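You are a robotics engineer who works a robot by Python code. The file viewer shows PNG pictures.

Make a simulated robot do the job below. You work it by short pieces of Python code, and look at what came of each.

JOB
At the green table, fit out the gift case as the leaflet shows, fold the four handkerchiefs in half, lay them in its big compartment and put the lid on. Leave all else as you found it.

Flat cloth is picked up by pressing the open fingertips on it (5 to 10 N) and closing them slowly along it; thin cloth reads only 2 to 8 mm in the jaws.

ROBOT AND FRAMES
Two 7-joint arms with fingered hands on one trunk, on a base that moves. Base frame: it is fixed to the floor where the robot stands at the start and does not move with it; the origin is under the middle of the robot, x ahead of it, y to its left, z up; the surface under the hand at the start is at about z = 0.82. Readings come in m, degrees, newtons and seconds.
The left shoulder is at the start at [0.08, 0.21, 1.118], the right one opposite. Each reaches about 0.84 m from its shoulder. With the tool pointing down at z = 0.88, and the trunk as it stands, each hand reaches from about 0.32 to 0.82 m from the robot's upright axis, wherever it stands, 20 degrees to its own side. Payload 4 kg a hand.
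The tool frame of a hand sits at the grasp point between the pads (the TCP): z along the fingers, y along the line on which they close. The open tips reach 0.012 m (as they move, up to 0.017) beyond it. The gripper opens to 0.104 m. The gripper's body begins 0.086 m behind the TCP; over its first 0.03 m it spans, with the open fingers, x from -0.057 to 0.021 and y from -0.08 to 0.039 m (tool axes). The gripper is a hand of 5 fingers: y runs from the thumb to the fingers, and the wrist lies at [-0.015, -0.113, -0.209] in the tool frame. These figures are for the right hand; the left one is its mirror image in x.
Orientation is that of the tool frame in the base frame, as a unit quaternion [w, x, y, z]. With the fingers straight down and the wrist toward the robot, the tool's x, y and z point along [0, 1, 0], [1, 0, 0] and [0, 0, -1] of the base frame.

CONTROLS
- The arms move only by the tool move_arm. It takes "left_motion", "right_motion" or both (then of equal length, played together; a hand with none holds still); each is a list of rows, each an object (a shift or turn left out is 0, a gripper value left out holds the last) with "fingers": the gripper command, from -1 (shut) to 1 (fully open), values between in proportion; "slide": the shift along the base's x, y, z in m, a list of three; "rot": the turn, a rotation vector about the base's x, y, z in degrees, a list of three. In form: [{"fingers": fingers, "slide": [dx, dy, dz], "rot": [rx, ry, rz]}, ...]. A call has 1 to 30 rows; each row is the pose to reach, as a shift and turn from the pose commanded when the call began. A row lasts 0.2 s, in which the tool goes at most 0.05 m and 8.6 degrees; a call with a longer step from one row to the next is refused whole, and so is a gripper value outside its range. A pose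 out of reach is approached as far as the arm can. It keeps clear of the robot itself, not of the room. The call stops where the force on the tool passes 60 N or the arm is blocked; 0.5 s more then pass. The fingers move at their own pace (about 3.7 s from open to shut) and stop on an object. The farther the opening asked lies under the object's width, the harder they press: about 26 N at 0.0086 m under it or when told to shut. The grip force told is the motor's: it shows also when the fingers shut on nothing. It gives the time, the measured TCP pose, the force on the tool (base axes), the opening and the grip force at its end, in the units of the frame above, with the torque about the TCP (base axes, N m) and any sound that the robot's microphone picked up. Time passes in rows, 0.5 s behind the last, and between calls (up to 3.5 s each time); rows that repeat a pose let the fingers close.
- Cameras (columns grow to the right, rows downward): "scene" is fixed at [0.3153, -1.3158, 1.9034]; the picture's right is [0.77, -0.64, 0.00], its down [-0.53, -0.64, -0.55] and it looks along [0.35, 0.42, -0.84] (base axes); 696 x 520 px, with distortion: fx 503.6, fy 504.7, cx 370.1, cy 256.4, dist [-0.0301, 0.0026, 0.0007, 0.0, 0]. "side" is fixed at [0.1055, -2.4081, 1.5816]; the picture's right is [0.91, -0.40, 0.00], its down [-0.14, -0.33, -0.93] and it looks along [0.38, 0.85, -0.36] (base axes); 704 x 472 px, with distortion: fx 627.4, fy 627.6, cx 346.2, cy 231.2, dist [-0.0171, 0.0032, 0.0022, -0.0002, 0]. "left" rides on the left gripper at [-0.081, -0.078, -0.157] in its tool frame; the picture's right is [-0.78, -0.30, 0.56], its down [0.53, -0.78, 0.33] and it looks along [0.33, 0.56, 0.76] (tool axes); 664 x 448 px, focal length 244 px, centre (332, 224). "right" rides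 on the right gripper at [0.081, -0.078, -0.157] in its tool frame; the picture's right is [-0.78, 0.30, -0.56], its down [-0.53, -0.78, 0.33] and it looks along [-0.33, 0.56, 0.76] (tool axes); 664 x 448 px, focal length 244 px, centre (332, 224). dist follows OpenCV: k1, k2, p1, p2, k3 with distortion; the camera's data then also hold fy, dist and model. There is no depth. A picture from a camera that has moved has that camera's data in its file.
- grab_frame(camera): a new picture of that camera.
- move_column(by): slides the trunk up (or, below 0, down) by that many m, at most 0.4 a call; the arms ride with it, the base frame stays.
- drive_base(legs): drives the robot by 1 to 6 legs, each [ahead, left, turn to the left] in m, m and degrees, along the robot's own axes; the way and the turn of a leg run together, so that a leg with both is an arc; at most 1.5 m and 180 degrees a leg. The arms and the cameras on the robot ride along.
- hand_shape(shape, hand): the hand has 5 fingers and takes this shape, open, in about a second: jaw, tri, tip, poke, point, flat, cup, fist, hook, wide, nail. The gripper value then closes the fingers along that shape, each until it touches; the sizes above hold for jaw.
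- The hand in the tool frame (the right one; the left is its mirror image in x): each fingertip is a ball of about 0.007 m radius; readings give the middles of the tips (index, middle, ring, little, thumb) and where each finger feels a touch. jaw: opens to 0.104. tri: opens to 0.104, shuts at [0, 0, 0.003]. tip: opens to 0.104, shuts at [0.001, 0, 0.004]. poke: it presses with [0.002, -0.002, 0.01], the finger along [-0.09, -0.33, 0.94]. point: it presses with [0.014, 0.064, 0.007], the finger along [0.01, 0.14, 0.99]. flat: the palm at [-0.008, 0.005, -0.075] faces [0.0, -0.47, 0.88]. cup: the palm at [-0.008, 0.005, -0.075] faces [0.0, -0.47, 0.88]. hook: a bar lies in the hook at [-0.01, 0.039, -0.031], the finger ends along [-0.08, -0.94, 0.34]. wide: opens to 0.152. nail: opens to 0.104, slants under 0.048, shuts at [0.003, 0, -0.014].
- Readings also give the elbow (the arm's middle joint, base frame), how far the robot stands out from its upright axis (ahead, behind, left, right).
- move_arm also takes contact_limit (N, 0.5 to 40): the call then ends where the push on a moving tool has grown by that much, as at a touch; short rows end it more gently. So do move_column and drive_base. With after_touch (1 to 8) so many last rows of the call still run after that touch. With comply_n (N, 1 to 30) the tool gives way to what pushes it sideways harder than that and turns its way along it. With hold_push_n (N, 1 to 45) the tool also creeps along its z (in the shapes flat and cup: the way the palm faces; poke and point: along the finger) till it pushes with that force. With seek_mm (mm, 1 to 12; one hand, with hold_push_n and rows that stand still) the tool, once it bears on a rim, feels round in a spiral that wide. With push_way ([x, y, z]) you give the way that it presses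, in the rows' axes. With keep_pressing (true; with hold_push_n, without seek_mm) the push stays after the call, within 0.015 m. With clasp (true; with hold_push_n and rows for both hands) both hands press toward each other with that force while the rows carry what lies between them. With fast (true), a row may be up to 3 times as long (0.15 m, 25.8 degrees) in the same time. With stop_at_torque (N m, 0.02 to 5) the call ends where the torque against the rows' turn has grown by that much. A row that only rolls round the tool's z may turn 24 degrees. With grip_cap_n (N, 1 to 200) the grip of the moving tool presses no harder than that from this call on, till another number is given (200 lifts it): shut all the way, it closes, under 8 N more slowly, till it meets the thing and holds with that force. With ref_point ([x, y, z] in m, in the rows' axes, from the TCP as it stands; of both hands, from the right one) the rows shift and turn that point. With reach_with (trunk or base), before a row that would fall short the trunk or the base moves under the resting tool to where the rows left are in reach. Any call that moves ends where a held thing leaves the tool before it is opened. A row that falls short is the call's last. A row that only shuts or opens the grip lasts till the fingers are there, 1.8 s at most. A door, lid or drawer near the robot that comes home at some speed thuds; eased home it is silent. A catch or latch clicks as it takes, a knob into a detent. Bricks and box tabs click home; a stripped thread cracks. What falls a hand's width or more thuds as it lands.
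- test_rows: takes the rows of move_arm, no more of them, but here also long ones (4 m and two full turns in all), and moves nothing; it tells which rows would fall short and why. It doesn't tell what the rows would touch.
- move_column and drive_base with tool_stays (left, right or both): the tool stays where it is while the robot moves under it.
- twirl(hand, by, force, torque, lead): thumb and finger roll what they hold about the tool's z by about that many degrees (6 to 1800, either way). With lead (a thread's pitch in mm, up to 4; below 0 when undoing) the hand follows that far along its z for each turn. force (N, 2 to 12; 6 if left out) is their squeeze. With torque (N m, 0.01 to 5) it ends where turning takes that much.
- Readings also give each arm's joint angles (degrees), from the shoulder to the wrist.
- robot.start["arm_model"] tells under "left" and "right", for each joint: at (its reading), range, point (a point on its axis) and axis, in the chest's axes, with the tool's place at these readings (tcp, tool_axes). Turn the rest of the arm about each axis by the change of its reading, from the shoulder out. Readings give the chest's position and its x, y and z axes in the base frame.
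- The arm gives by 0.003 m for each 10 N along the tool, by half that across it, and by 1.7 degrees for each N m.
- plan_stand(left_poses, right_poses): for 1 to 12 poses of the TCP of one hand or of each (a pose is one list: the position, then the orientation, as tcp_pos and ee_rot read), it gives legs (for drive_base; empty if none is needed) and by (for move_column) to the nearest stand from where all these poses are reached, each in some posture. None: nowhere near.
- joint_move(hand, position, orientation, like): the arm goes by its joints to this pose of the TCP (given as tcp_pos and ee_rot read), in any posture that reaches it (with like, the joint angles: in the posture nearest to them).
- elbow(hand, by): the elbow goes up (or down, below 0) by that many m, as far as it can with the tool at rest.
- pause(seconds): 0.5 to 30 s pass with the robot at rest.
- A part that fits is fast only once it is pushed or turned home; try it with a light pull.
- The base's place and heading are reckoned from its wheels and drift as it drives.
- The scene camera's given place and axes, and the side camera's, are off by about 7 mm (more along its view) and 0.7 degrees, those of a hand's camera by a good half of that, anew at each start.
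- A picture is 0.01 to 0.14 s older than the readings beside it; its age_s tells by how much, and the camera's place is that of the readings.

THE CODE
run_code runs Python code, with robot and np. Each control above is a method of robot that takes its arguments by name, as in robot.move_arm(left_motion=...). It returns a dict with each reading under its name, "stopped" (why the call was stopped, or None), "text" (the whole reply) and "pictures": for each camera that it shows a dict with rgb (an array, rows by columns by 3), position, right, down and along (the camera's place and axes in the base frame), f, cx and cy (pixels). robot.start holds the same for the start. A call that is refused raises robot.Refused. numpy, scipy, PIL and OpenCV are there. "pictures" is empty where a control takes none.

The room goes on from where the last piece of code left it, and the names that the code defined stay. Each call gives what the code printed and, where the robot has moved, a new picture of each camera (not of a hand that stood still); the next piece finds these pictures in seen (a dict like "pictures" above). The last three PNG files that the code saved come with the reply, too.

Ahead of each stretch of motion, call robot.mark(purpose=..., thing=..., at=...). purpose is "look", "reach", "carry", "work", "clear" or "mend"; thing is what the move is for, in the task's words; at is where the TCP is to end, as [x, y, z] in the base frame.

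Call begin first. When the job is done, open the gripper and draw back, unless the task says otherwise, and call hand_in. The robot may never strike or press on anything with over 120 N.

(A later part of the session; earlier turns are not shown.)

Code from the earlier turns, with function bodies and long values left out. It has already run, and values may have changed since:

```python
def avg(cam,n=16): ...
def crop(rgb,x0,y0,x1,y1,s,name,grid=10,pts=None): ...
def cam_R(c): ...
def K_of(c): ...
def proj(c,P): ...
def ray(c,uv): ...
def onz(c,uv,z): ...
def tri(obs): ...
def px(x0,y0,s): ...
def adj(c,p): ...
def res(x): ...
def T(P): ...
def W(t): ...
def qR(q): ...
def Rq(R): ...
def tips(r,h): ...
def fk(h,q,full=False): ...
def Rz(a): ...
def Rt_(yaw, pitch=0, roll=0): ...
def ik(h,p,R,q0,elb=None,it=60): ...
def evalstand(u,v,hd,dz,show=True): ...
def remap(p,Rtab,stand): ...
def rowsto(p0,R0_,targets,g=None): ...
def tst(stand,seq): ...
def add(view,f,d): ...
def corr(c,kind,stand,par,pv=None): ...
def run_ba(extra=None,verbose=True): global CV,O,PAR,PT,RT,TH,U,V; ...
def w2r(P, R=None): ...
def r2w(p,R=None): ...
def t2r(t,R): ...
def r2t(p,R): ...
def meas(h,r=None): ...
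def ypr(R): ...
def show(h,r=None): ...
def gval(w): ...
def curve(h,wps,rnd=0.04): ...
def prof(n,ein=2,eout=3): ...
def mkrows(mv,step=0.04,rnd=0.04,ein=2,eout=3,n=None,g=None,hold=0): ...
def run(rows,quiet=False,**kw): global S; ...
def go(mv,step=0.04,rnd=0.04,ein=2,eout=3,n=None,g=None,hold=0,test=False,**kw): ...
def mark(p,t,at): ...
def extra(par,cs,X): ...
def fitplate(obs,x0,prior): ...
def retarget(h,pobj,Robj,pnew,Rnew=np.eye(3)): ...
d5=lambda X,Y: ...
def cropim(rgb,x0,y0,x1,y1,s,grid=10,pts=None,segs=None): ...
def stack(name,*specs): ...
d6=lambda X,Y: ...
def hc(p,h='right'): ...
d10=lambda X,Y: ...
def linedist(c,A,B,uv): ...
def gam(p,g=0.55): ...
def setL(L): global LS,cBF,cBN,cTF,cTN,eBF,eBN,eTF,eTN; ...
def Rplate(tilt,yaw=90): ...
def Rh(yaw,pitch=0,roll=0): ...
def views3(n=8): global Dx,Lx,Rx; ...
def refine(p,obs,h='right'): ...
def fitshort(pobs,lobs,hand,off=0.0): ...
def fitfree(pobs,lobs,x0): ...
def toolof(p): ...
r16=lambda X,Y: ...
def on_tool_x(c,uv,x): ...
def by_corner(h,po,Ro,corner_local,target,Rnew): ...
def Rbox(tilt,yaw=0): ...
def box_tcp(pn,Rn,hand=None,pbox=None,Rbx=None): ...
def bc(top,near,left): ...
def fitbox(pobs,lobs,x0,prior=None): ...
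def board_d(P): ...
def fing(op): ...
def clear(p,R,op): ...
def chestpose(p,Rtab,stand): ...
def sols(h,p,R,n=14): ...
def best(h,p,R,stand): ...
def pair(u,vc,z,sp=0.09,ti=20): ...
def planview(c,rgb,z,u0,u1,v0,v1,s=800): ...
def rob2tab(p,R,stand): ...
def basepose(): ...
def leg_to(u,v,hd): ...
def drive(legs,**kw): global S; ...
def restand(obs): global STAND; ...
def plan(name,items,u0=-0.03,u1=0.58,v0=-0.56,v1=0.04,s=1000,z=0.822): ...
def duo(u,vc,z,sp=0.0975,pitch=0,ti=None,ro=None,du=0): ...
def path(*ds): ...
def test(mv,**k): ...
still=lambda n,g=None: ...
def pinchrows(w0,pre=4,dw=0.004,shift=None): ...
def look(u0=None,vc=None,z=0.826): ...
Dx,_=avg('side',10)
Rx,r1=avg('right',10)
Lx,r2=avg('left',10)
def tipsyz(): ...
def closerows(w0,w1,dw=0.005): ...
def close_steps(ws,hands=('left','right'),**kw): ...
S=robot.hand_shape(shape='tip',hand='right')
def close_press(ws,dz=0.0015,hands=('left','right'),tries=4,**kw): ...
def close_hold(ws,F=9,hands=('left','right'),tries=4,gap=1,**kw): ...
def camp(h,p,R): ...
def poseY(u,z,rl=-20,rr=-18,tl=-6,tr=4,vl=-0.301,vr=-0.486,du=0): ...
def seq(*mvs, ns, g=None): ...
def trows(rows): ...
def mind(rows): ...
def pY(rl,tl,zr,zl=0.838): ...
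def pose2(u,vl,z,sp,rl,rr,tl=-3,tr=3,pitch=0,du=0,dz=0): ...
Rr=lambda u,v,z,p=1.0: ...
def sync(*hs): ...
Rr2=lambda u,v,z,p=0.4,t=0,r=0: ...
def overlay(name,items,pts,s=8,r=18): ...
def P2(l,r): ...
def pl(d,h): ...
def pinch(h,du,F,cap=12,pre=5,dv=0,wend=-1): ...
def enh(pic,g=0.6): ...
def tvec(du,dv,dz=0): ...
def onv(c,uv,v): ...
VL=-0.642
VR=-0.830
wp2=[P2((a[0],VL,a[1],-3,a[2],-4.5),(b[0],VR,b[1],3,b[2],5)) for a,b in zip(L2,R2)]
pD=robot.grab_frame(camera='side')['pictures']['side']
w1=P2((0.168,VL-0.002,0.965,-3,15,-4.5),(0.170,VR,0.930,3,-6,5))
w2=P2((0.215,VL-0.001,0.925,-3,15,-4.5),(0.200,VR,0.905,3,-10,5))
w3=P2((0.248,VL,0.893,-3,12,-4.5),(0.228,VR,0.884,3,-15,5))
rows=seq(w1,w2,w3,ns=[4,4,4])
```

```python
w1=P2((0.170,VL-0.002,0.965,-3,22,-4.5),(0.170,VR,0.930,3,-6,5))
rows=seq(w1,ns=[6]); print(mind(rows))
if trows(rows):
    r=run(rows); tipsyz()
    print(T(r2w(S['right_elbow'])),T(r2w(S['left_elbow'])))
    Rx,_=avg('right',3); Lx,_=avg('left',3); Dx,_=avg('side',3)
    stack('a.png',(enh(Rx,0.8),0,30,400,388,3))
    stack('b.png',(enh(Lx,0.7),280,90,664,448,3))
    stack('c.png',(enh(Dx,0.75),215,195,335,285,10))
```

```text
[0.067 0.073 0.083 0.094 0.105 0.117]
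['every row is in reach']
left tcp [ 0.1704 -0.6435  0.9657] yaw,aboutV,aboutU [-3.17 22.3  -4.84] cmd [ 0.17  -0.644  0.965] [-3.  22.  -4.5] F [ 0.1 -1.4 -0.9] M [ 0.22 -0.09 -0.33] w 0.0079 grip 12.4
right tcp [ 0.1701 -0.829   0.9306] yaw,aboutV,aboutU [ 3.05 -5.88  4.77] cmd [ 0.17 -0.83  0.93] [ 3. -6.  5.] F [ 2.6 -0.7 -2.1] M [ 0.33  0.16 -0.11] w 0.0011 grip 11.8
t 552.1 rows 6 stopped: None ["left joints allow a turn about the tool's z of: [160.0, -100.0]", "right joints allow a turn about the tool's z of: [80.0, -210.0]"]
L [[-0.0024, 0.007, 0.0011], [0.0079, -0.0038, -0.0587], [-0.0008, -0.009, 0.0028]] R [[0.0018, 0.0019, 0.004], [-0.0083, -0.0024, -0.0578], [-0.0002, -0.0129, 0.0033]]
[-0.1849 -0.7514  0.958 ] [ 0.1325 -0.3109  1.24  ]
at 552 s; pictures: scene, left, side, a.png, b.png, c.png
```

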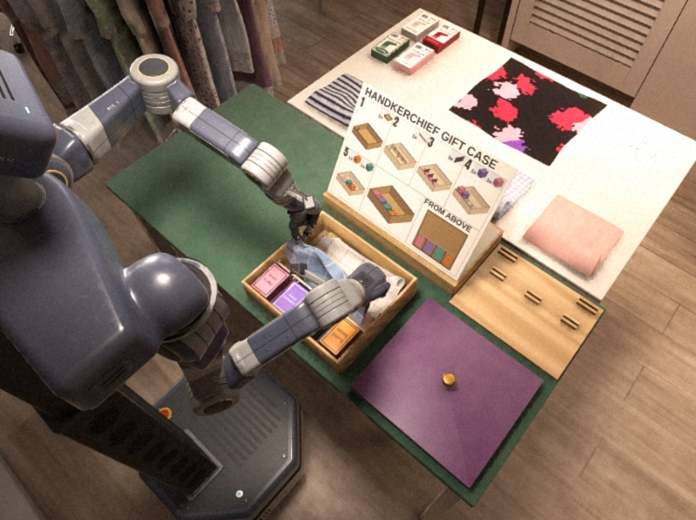

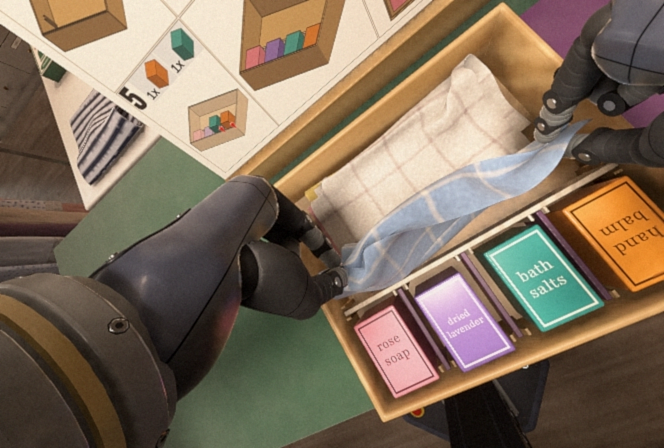

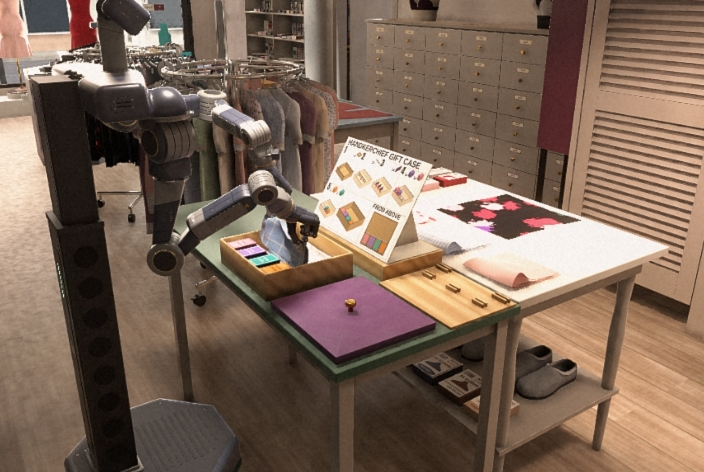

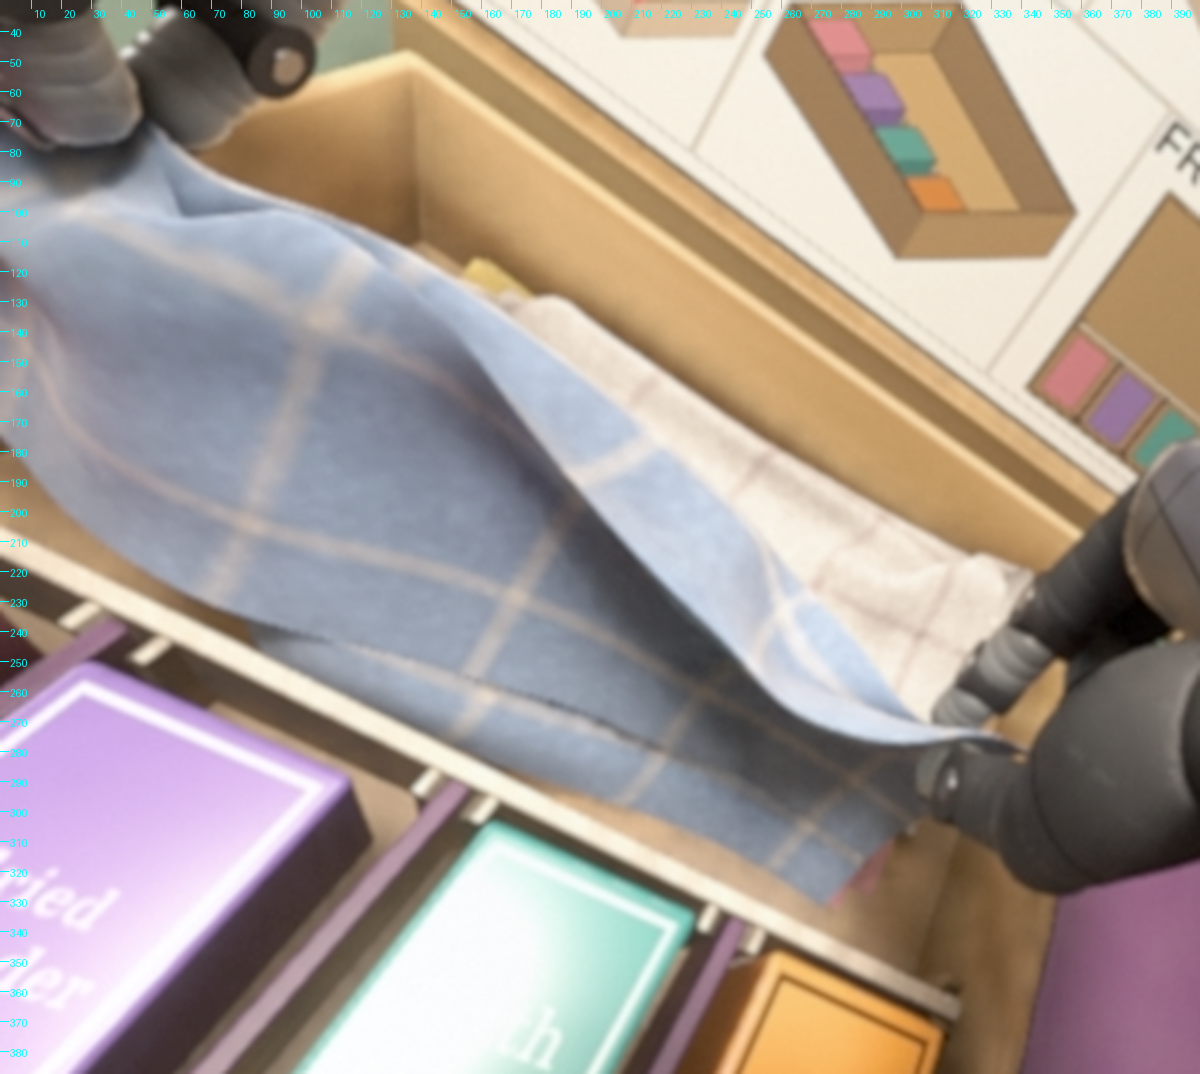

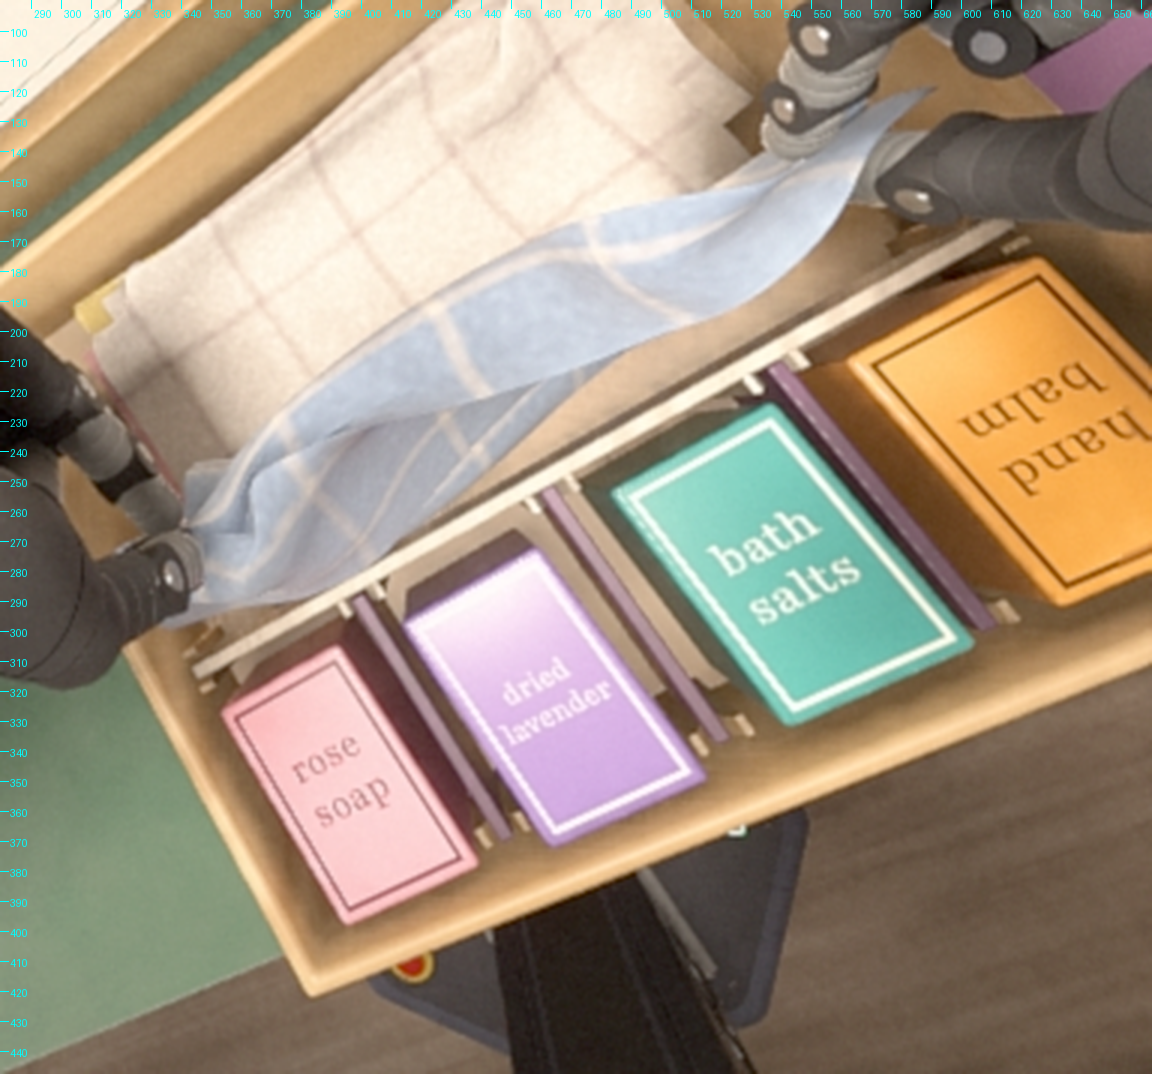

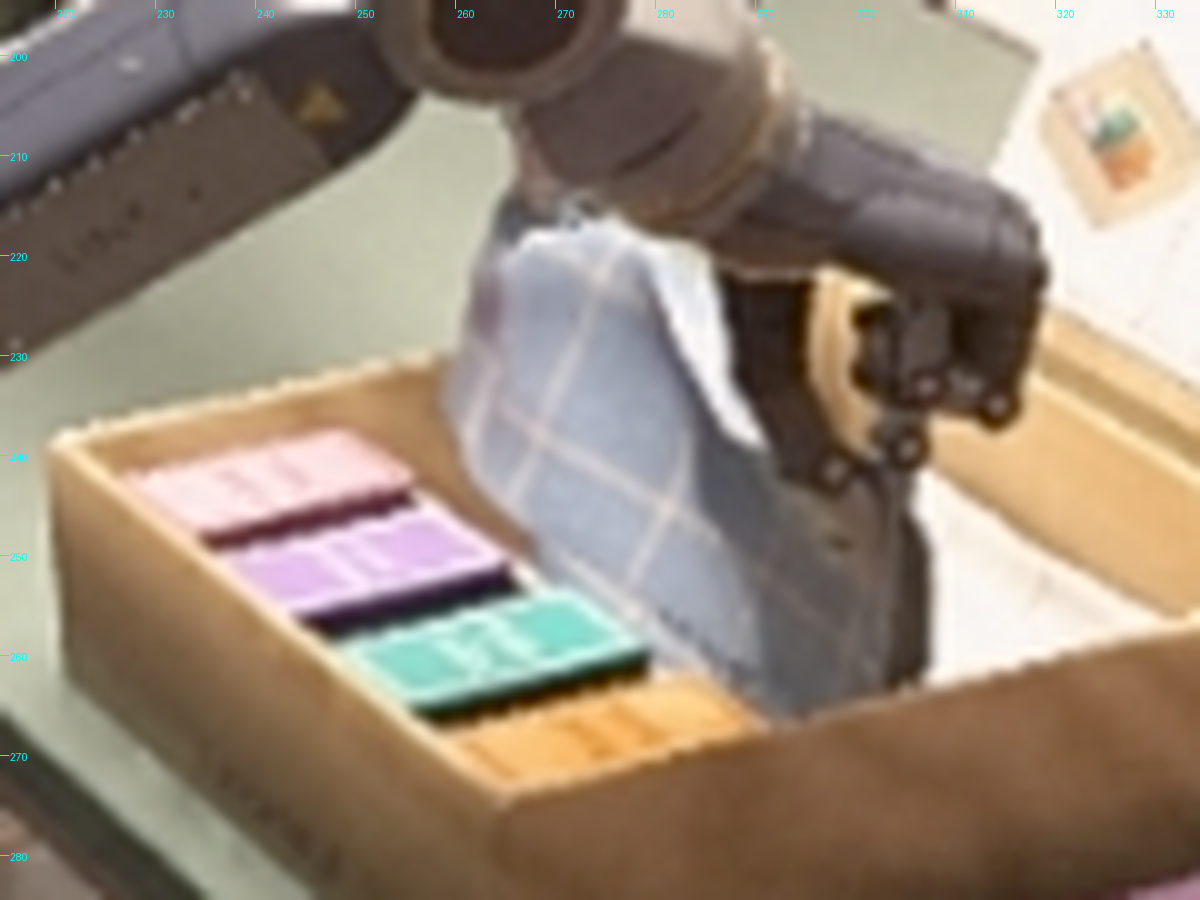

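```python
Lx,_=avg('left',8); cL=hc(Lx,'left')
stack('b.png',(enh(Lx,0.9),300,205,410,310,11))
for uv in[(341,248),(354,243),(340,262)]:
    print(uv,[T(onz(cL,uv,z)).round(3).tolist() for z in(0.85,0.875,0.90,0.93)])
sc,_=avg('scene',8); stack('c.png',(enh(sc,0.8),270,215,360,295,13))
```

```text
(341, 248) [[0.194, -0.624, 0.85], [0.19, -0.631, 0.875], [0.187, -0.638, 0.9], [0.183, -0.647, 0.93]]
(354, 243) [[0.19, -0.642, 0.85], [0.187, -0.647, 0.875], [0.184, -0.653, 0.9], [0.181, -0.66, 0.93]]
(340, 262) [[0.179, -0.613, 0.85], [0.177, -0.621, 0.875], [0.175, -0.63, 0.9], [0.173, -0.639, 0.93]]
at 552 s; pictures: b.png, c.png
```

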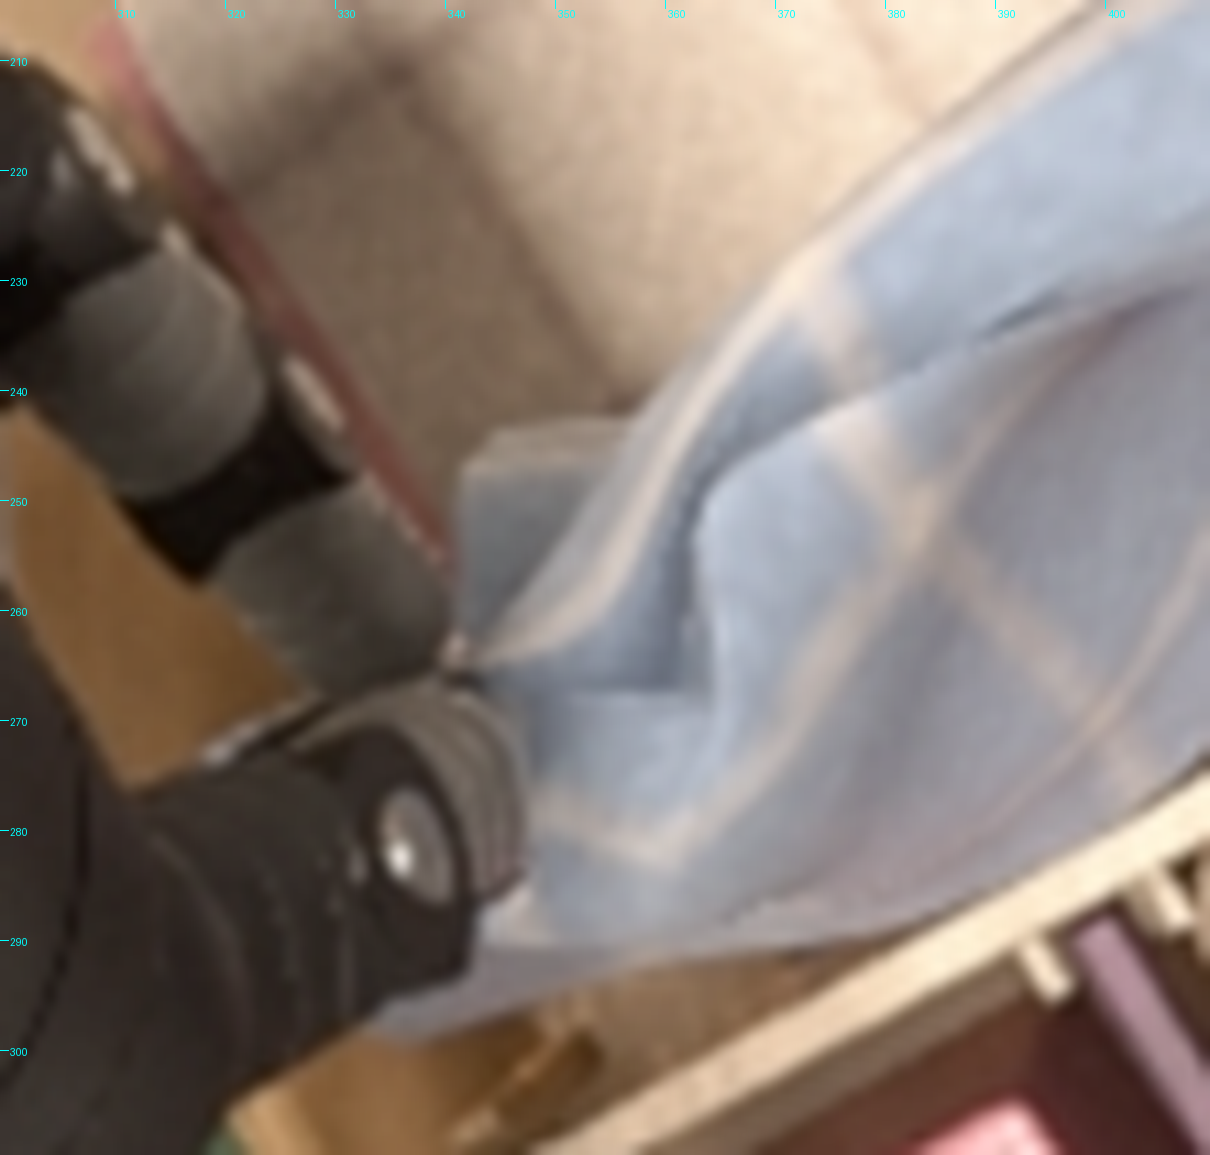

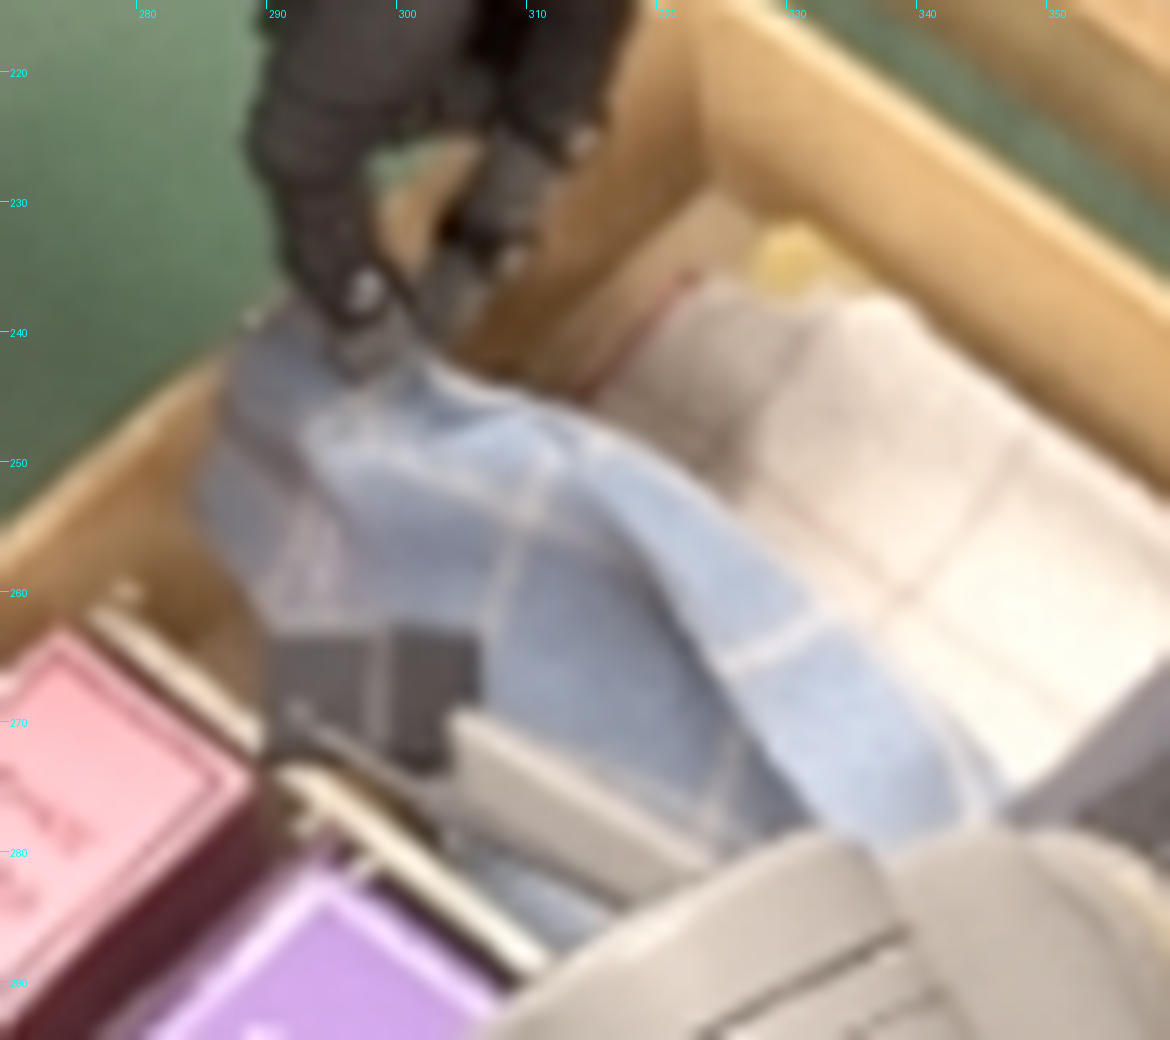

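```python
w=[P2((0.136,VL,0.960,-3,22,-4.5),(0.168,VR,0.929,3,-6,5)),
   P2((0.136,VL,0.938,-3,22,-4.5),(0.168,VR,0.926,3,-6,5)),
   P2((0.175,VL,0.926,-3,22,-4.5),(0.180,VR,0.918,3,-8,5)),
   P2((0.220,VL,0.906,-3,20,-4.5),(0.205,VR,0.900,3,-12,5)),
   P2((0.245,VL,0.898,-3,14,-4.5),(0.222,VR,0.888,3,-15,5))]
rows=seq(*w,ns=[3,2,3,3,3]); print(mind(rows))
if trows(rows):
    r=run(rows); tipsyz()
    print(T(r2w(S['right_elbow'])),T(r2w(S['left_elbow'])))
    look(0.06,-0.736,0.845)
    stack('b.png',(enh(Lx,0.8),280,90,664,448,3))
```

```text
[0.11  0.103 0.096 0.091 0.086 0.093 0.101 0.109 0.116 0.123 0.13  0.13  0.13  0.13 ]
['every row is in reach']
left tcp [ 0.2447 -0.6412  0.8977] yaw,aboutV,aboutU [-2.68 14.08 -4.47] cmd [ 0.245 -0.642  0.898] [-3.  14.  -4.5] F [-0.2  1.  -1.9] M [-0.29 -0.04 -0.1 ] w 0.0079 grip 12.2
right tcp [ 0.222  -0.8291  0.8884] yaw,aboutV,aboutU [  2.73 -15.2    4.86] cmd [ 0.222 -0.83   0.888] [  3. -15.   5.] F [ 1.5  0.4 -0.3] M [0.02 0.21 0.08] w 0.0011 grip 11.8
t 555.8 rows 14 stopped: None ["left joints allow a turn about the tool's z of: [120.0, -90.0]", "right joints allow a turn about the tool's z of: [70.0, -210.0]"]
L [[-0.0024, 0.007, 0.0011], [0.0079, -0.0038, -0.0587], [-0.0008, -0.009, 0.0028]] R [[0.0018, 0.0019, 0.004], [-0.0083, -0.0024, -0.0578], [-0.0002, -0.0129, 0.0033]]
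[-0.1911 -0.7333  0.96  ] [ 0.1308 -0.3218  1.209 ]
at 556 s; pictures: scene, right, left, side, a.png, c.png, b.png
```

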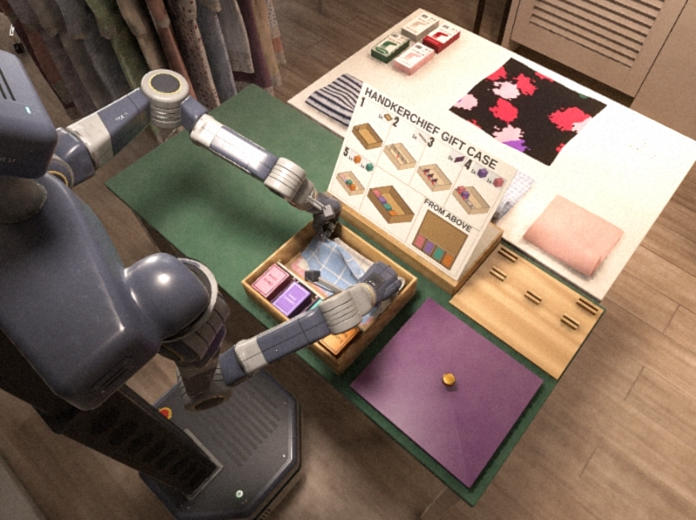

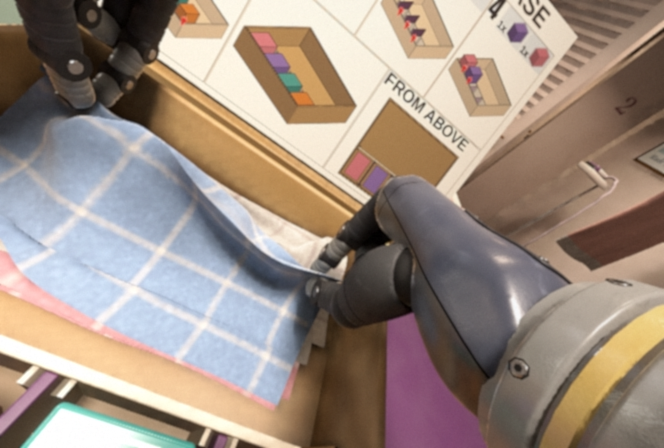

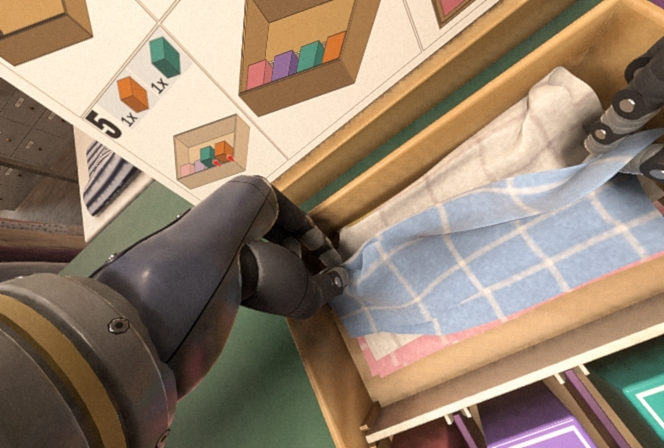

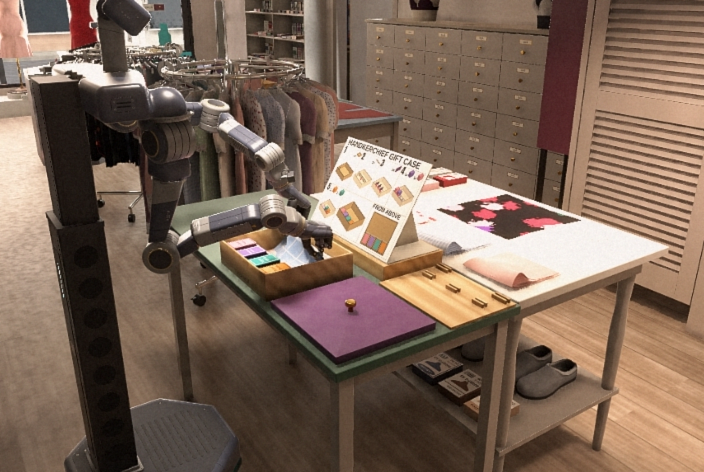

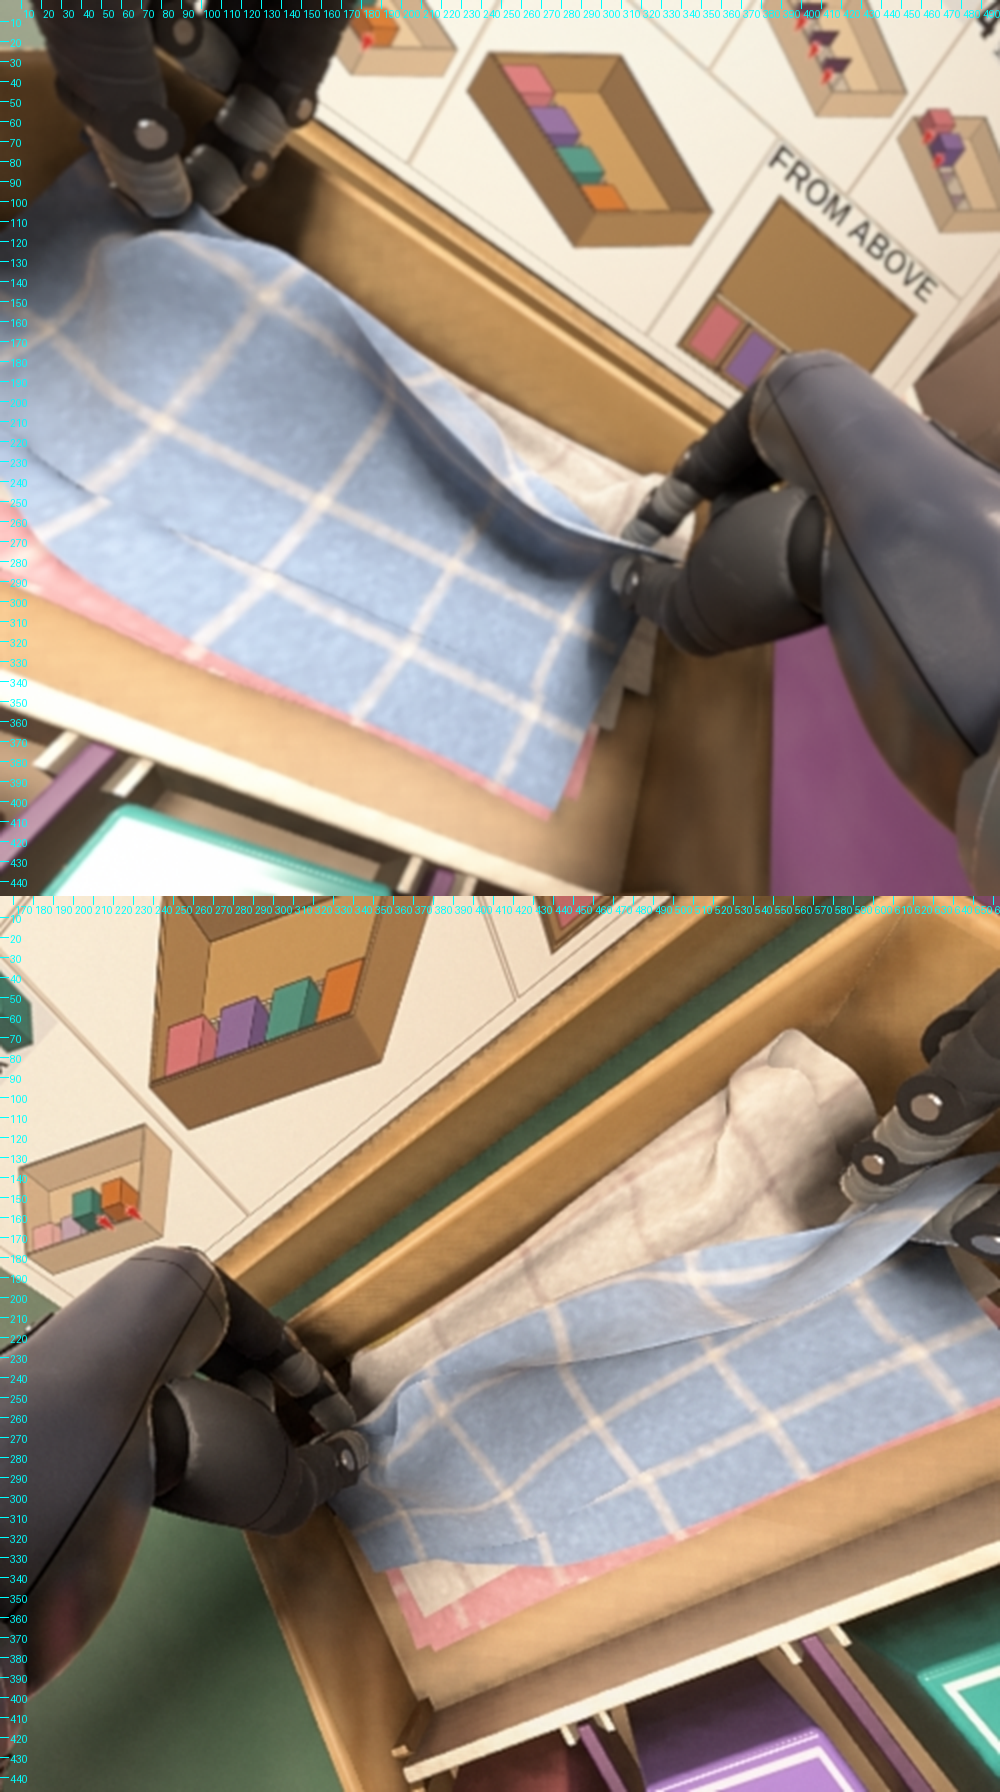

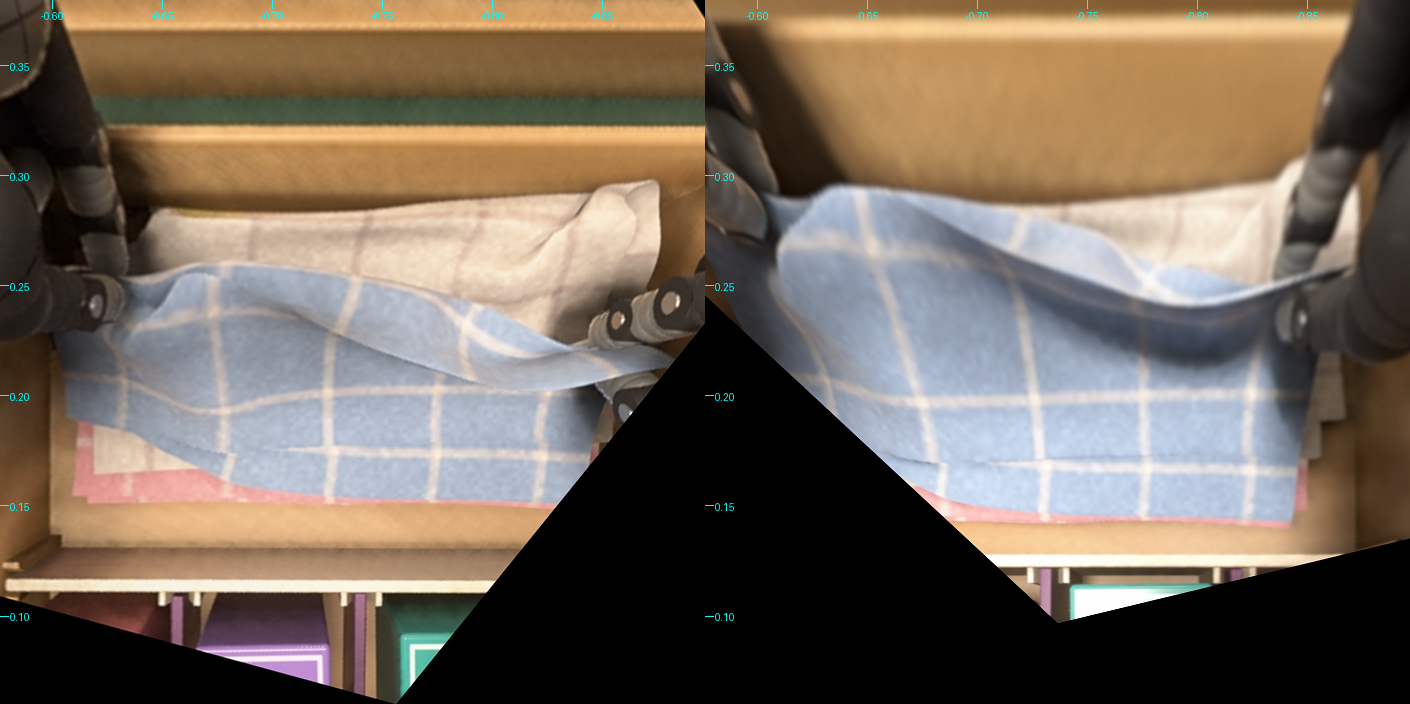

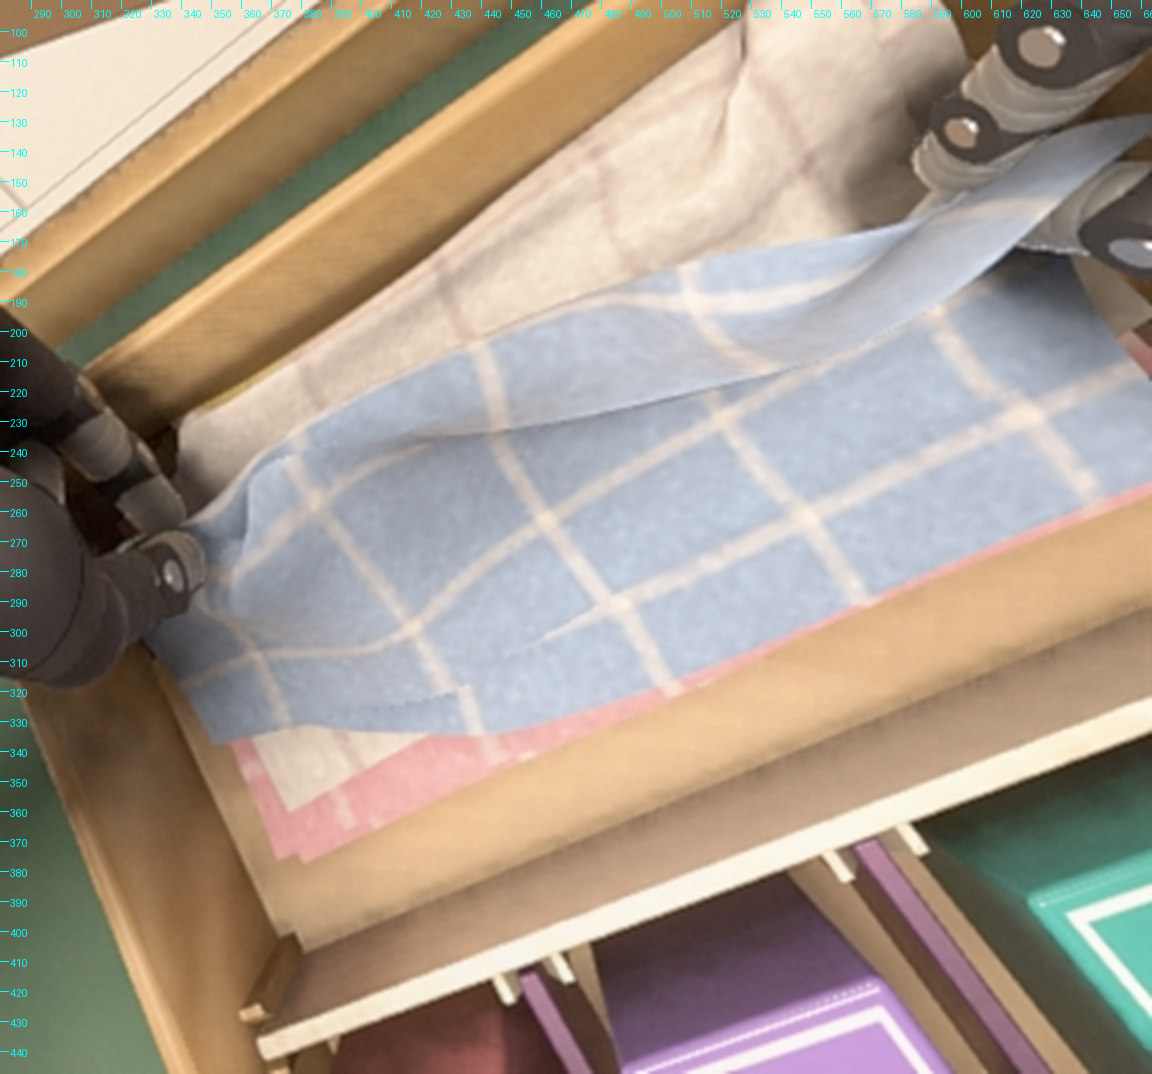

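```python
w=P2((0.250,VL,0.888,-3,12,-4.5),(0.236,VR,0.883,3,0,5))
rows=seq(w,ns=[4]); print(mind(rows))
if trows(rows):
    r=run(rows,contact_limit=10)
    if not r['stopped']:
        mark('clear','blue handkerchief',(0.236,-0.83,0.92))
        g=gval(0.026)
        r=run({'left_motion':[{'fingers':g}],'right_motion':[{'fingers':g}]})
    look(0.06,-0.736,0.845)
    stack('b.png',(enh(Lx,0.8),280,90,664,448,3))
```

```text
[0.117 0.103 0.09  0.079]
['every row is in reach']
left tcp [ 0.2503 -0.6411  0.8879] yaw,aboutV,aboutU [-3.02 11.87 -4.54] cmd [ 0.25  -0.642  0.888] [-3.  12.  -4.5] F [ 0.8 -1.5  0.6] M [0.3  0.19 0.09] w 0.0079 grip 12.0
right tcp [ 0.2366 -0.8291  0.8826] yaw,aboutV,aboutU [3.12 0.12 5.07] cmd [ 0.236 -0.83   0.883] [3. 0. 5.] F [-0.7 -1.7 -0.5] M [ 0.32 -0.1  -0.16] w 0.0011 grip 12.1
t 557.0 rows 4 stopped: None ["left joints allow a turn about the tool's z of: [120.0, -90.0]", "right joints allow a turn about the tool's z of: [90.0, -190.0]"]
left tcp [ 0.2491 -0.6407  0.8883] yaw,aboutV,aboutU [-3.01 11.78 -4.46] cmd [ 0.25  -0.642  0.888] [-3.  12.  -4.5] F [-2.7 -0.8  2.1] M [0.33 0.02 0.02] w 0.0264 grip 0.0
right tcp [ 0.236  -0.829   0.8832] yaw,aboutV,aboutU [ 3.11 -0.13  5.12] cmd [ 0.236 -0.83   0.883] [3. 0. 5.] F [-0.3 -0.1 -2.1] M [ 0.09 -0.2  -0.2 ] w 0.0276 grip 0.0
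t 558.3 rows 1 stopped: None ['left_touch: [[-0.0011, 0.0371, -0.0195], -, -, -, -]', "left joints allow a turn about the tool's z of: [120.0, -90.0]", "right joints allow a turn about the tool's z of: [90.0, -190.0]"]
at 558 s; pictures: scene, right, left, side, a.png, c.png, b.png
```

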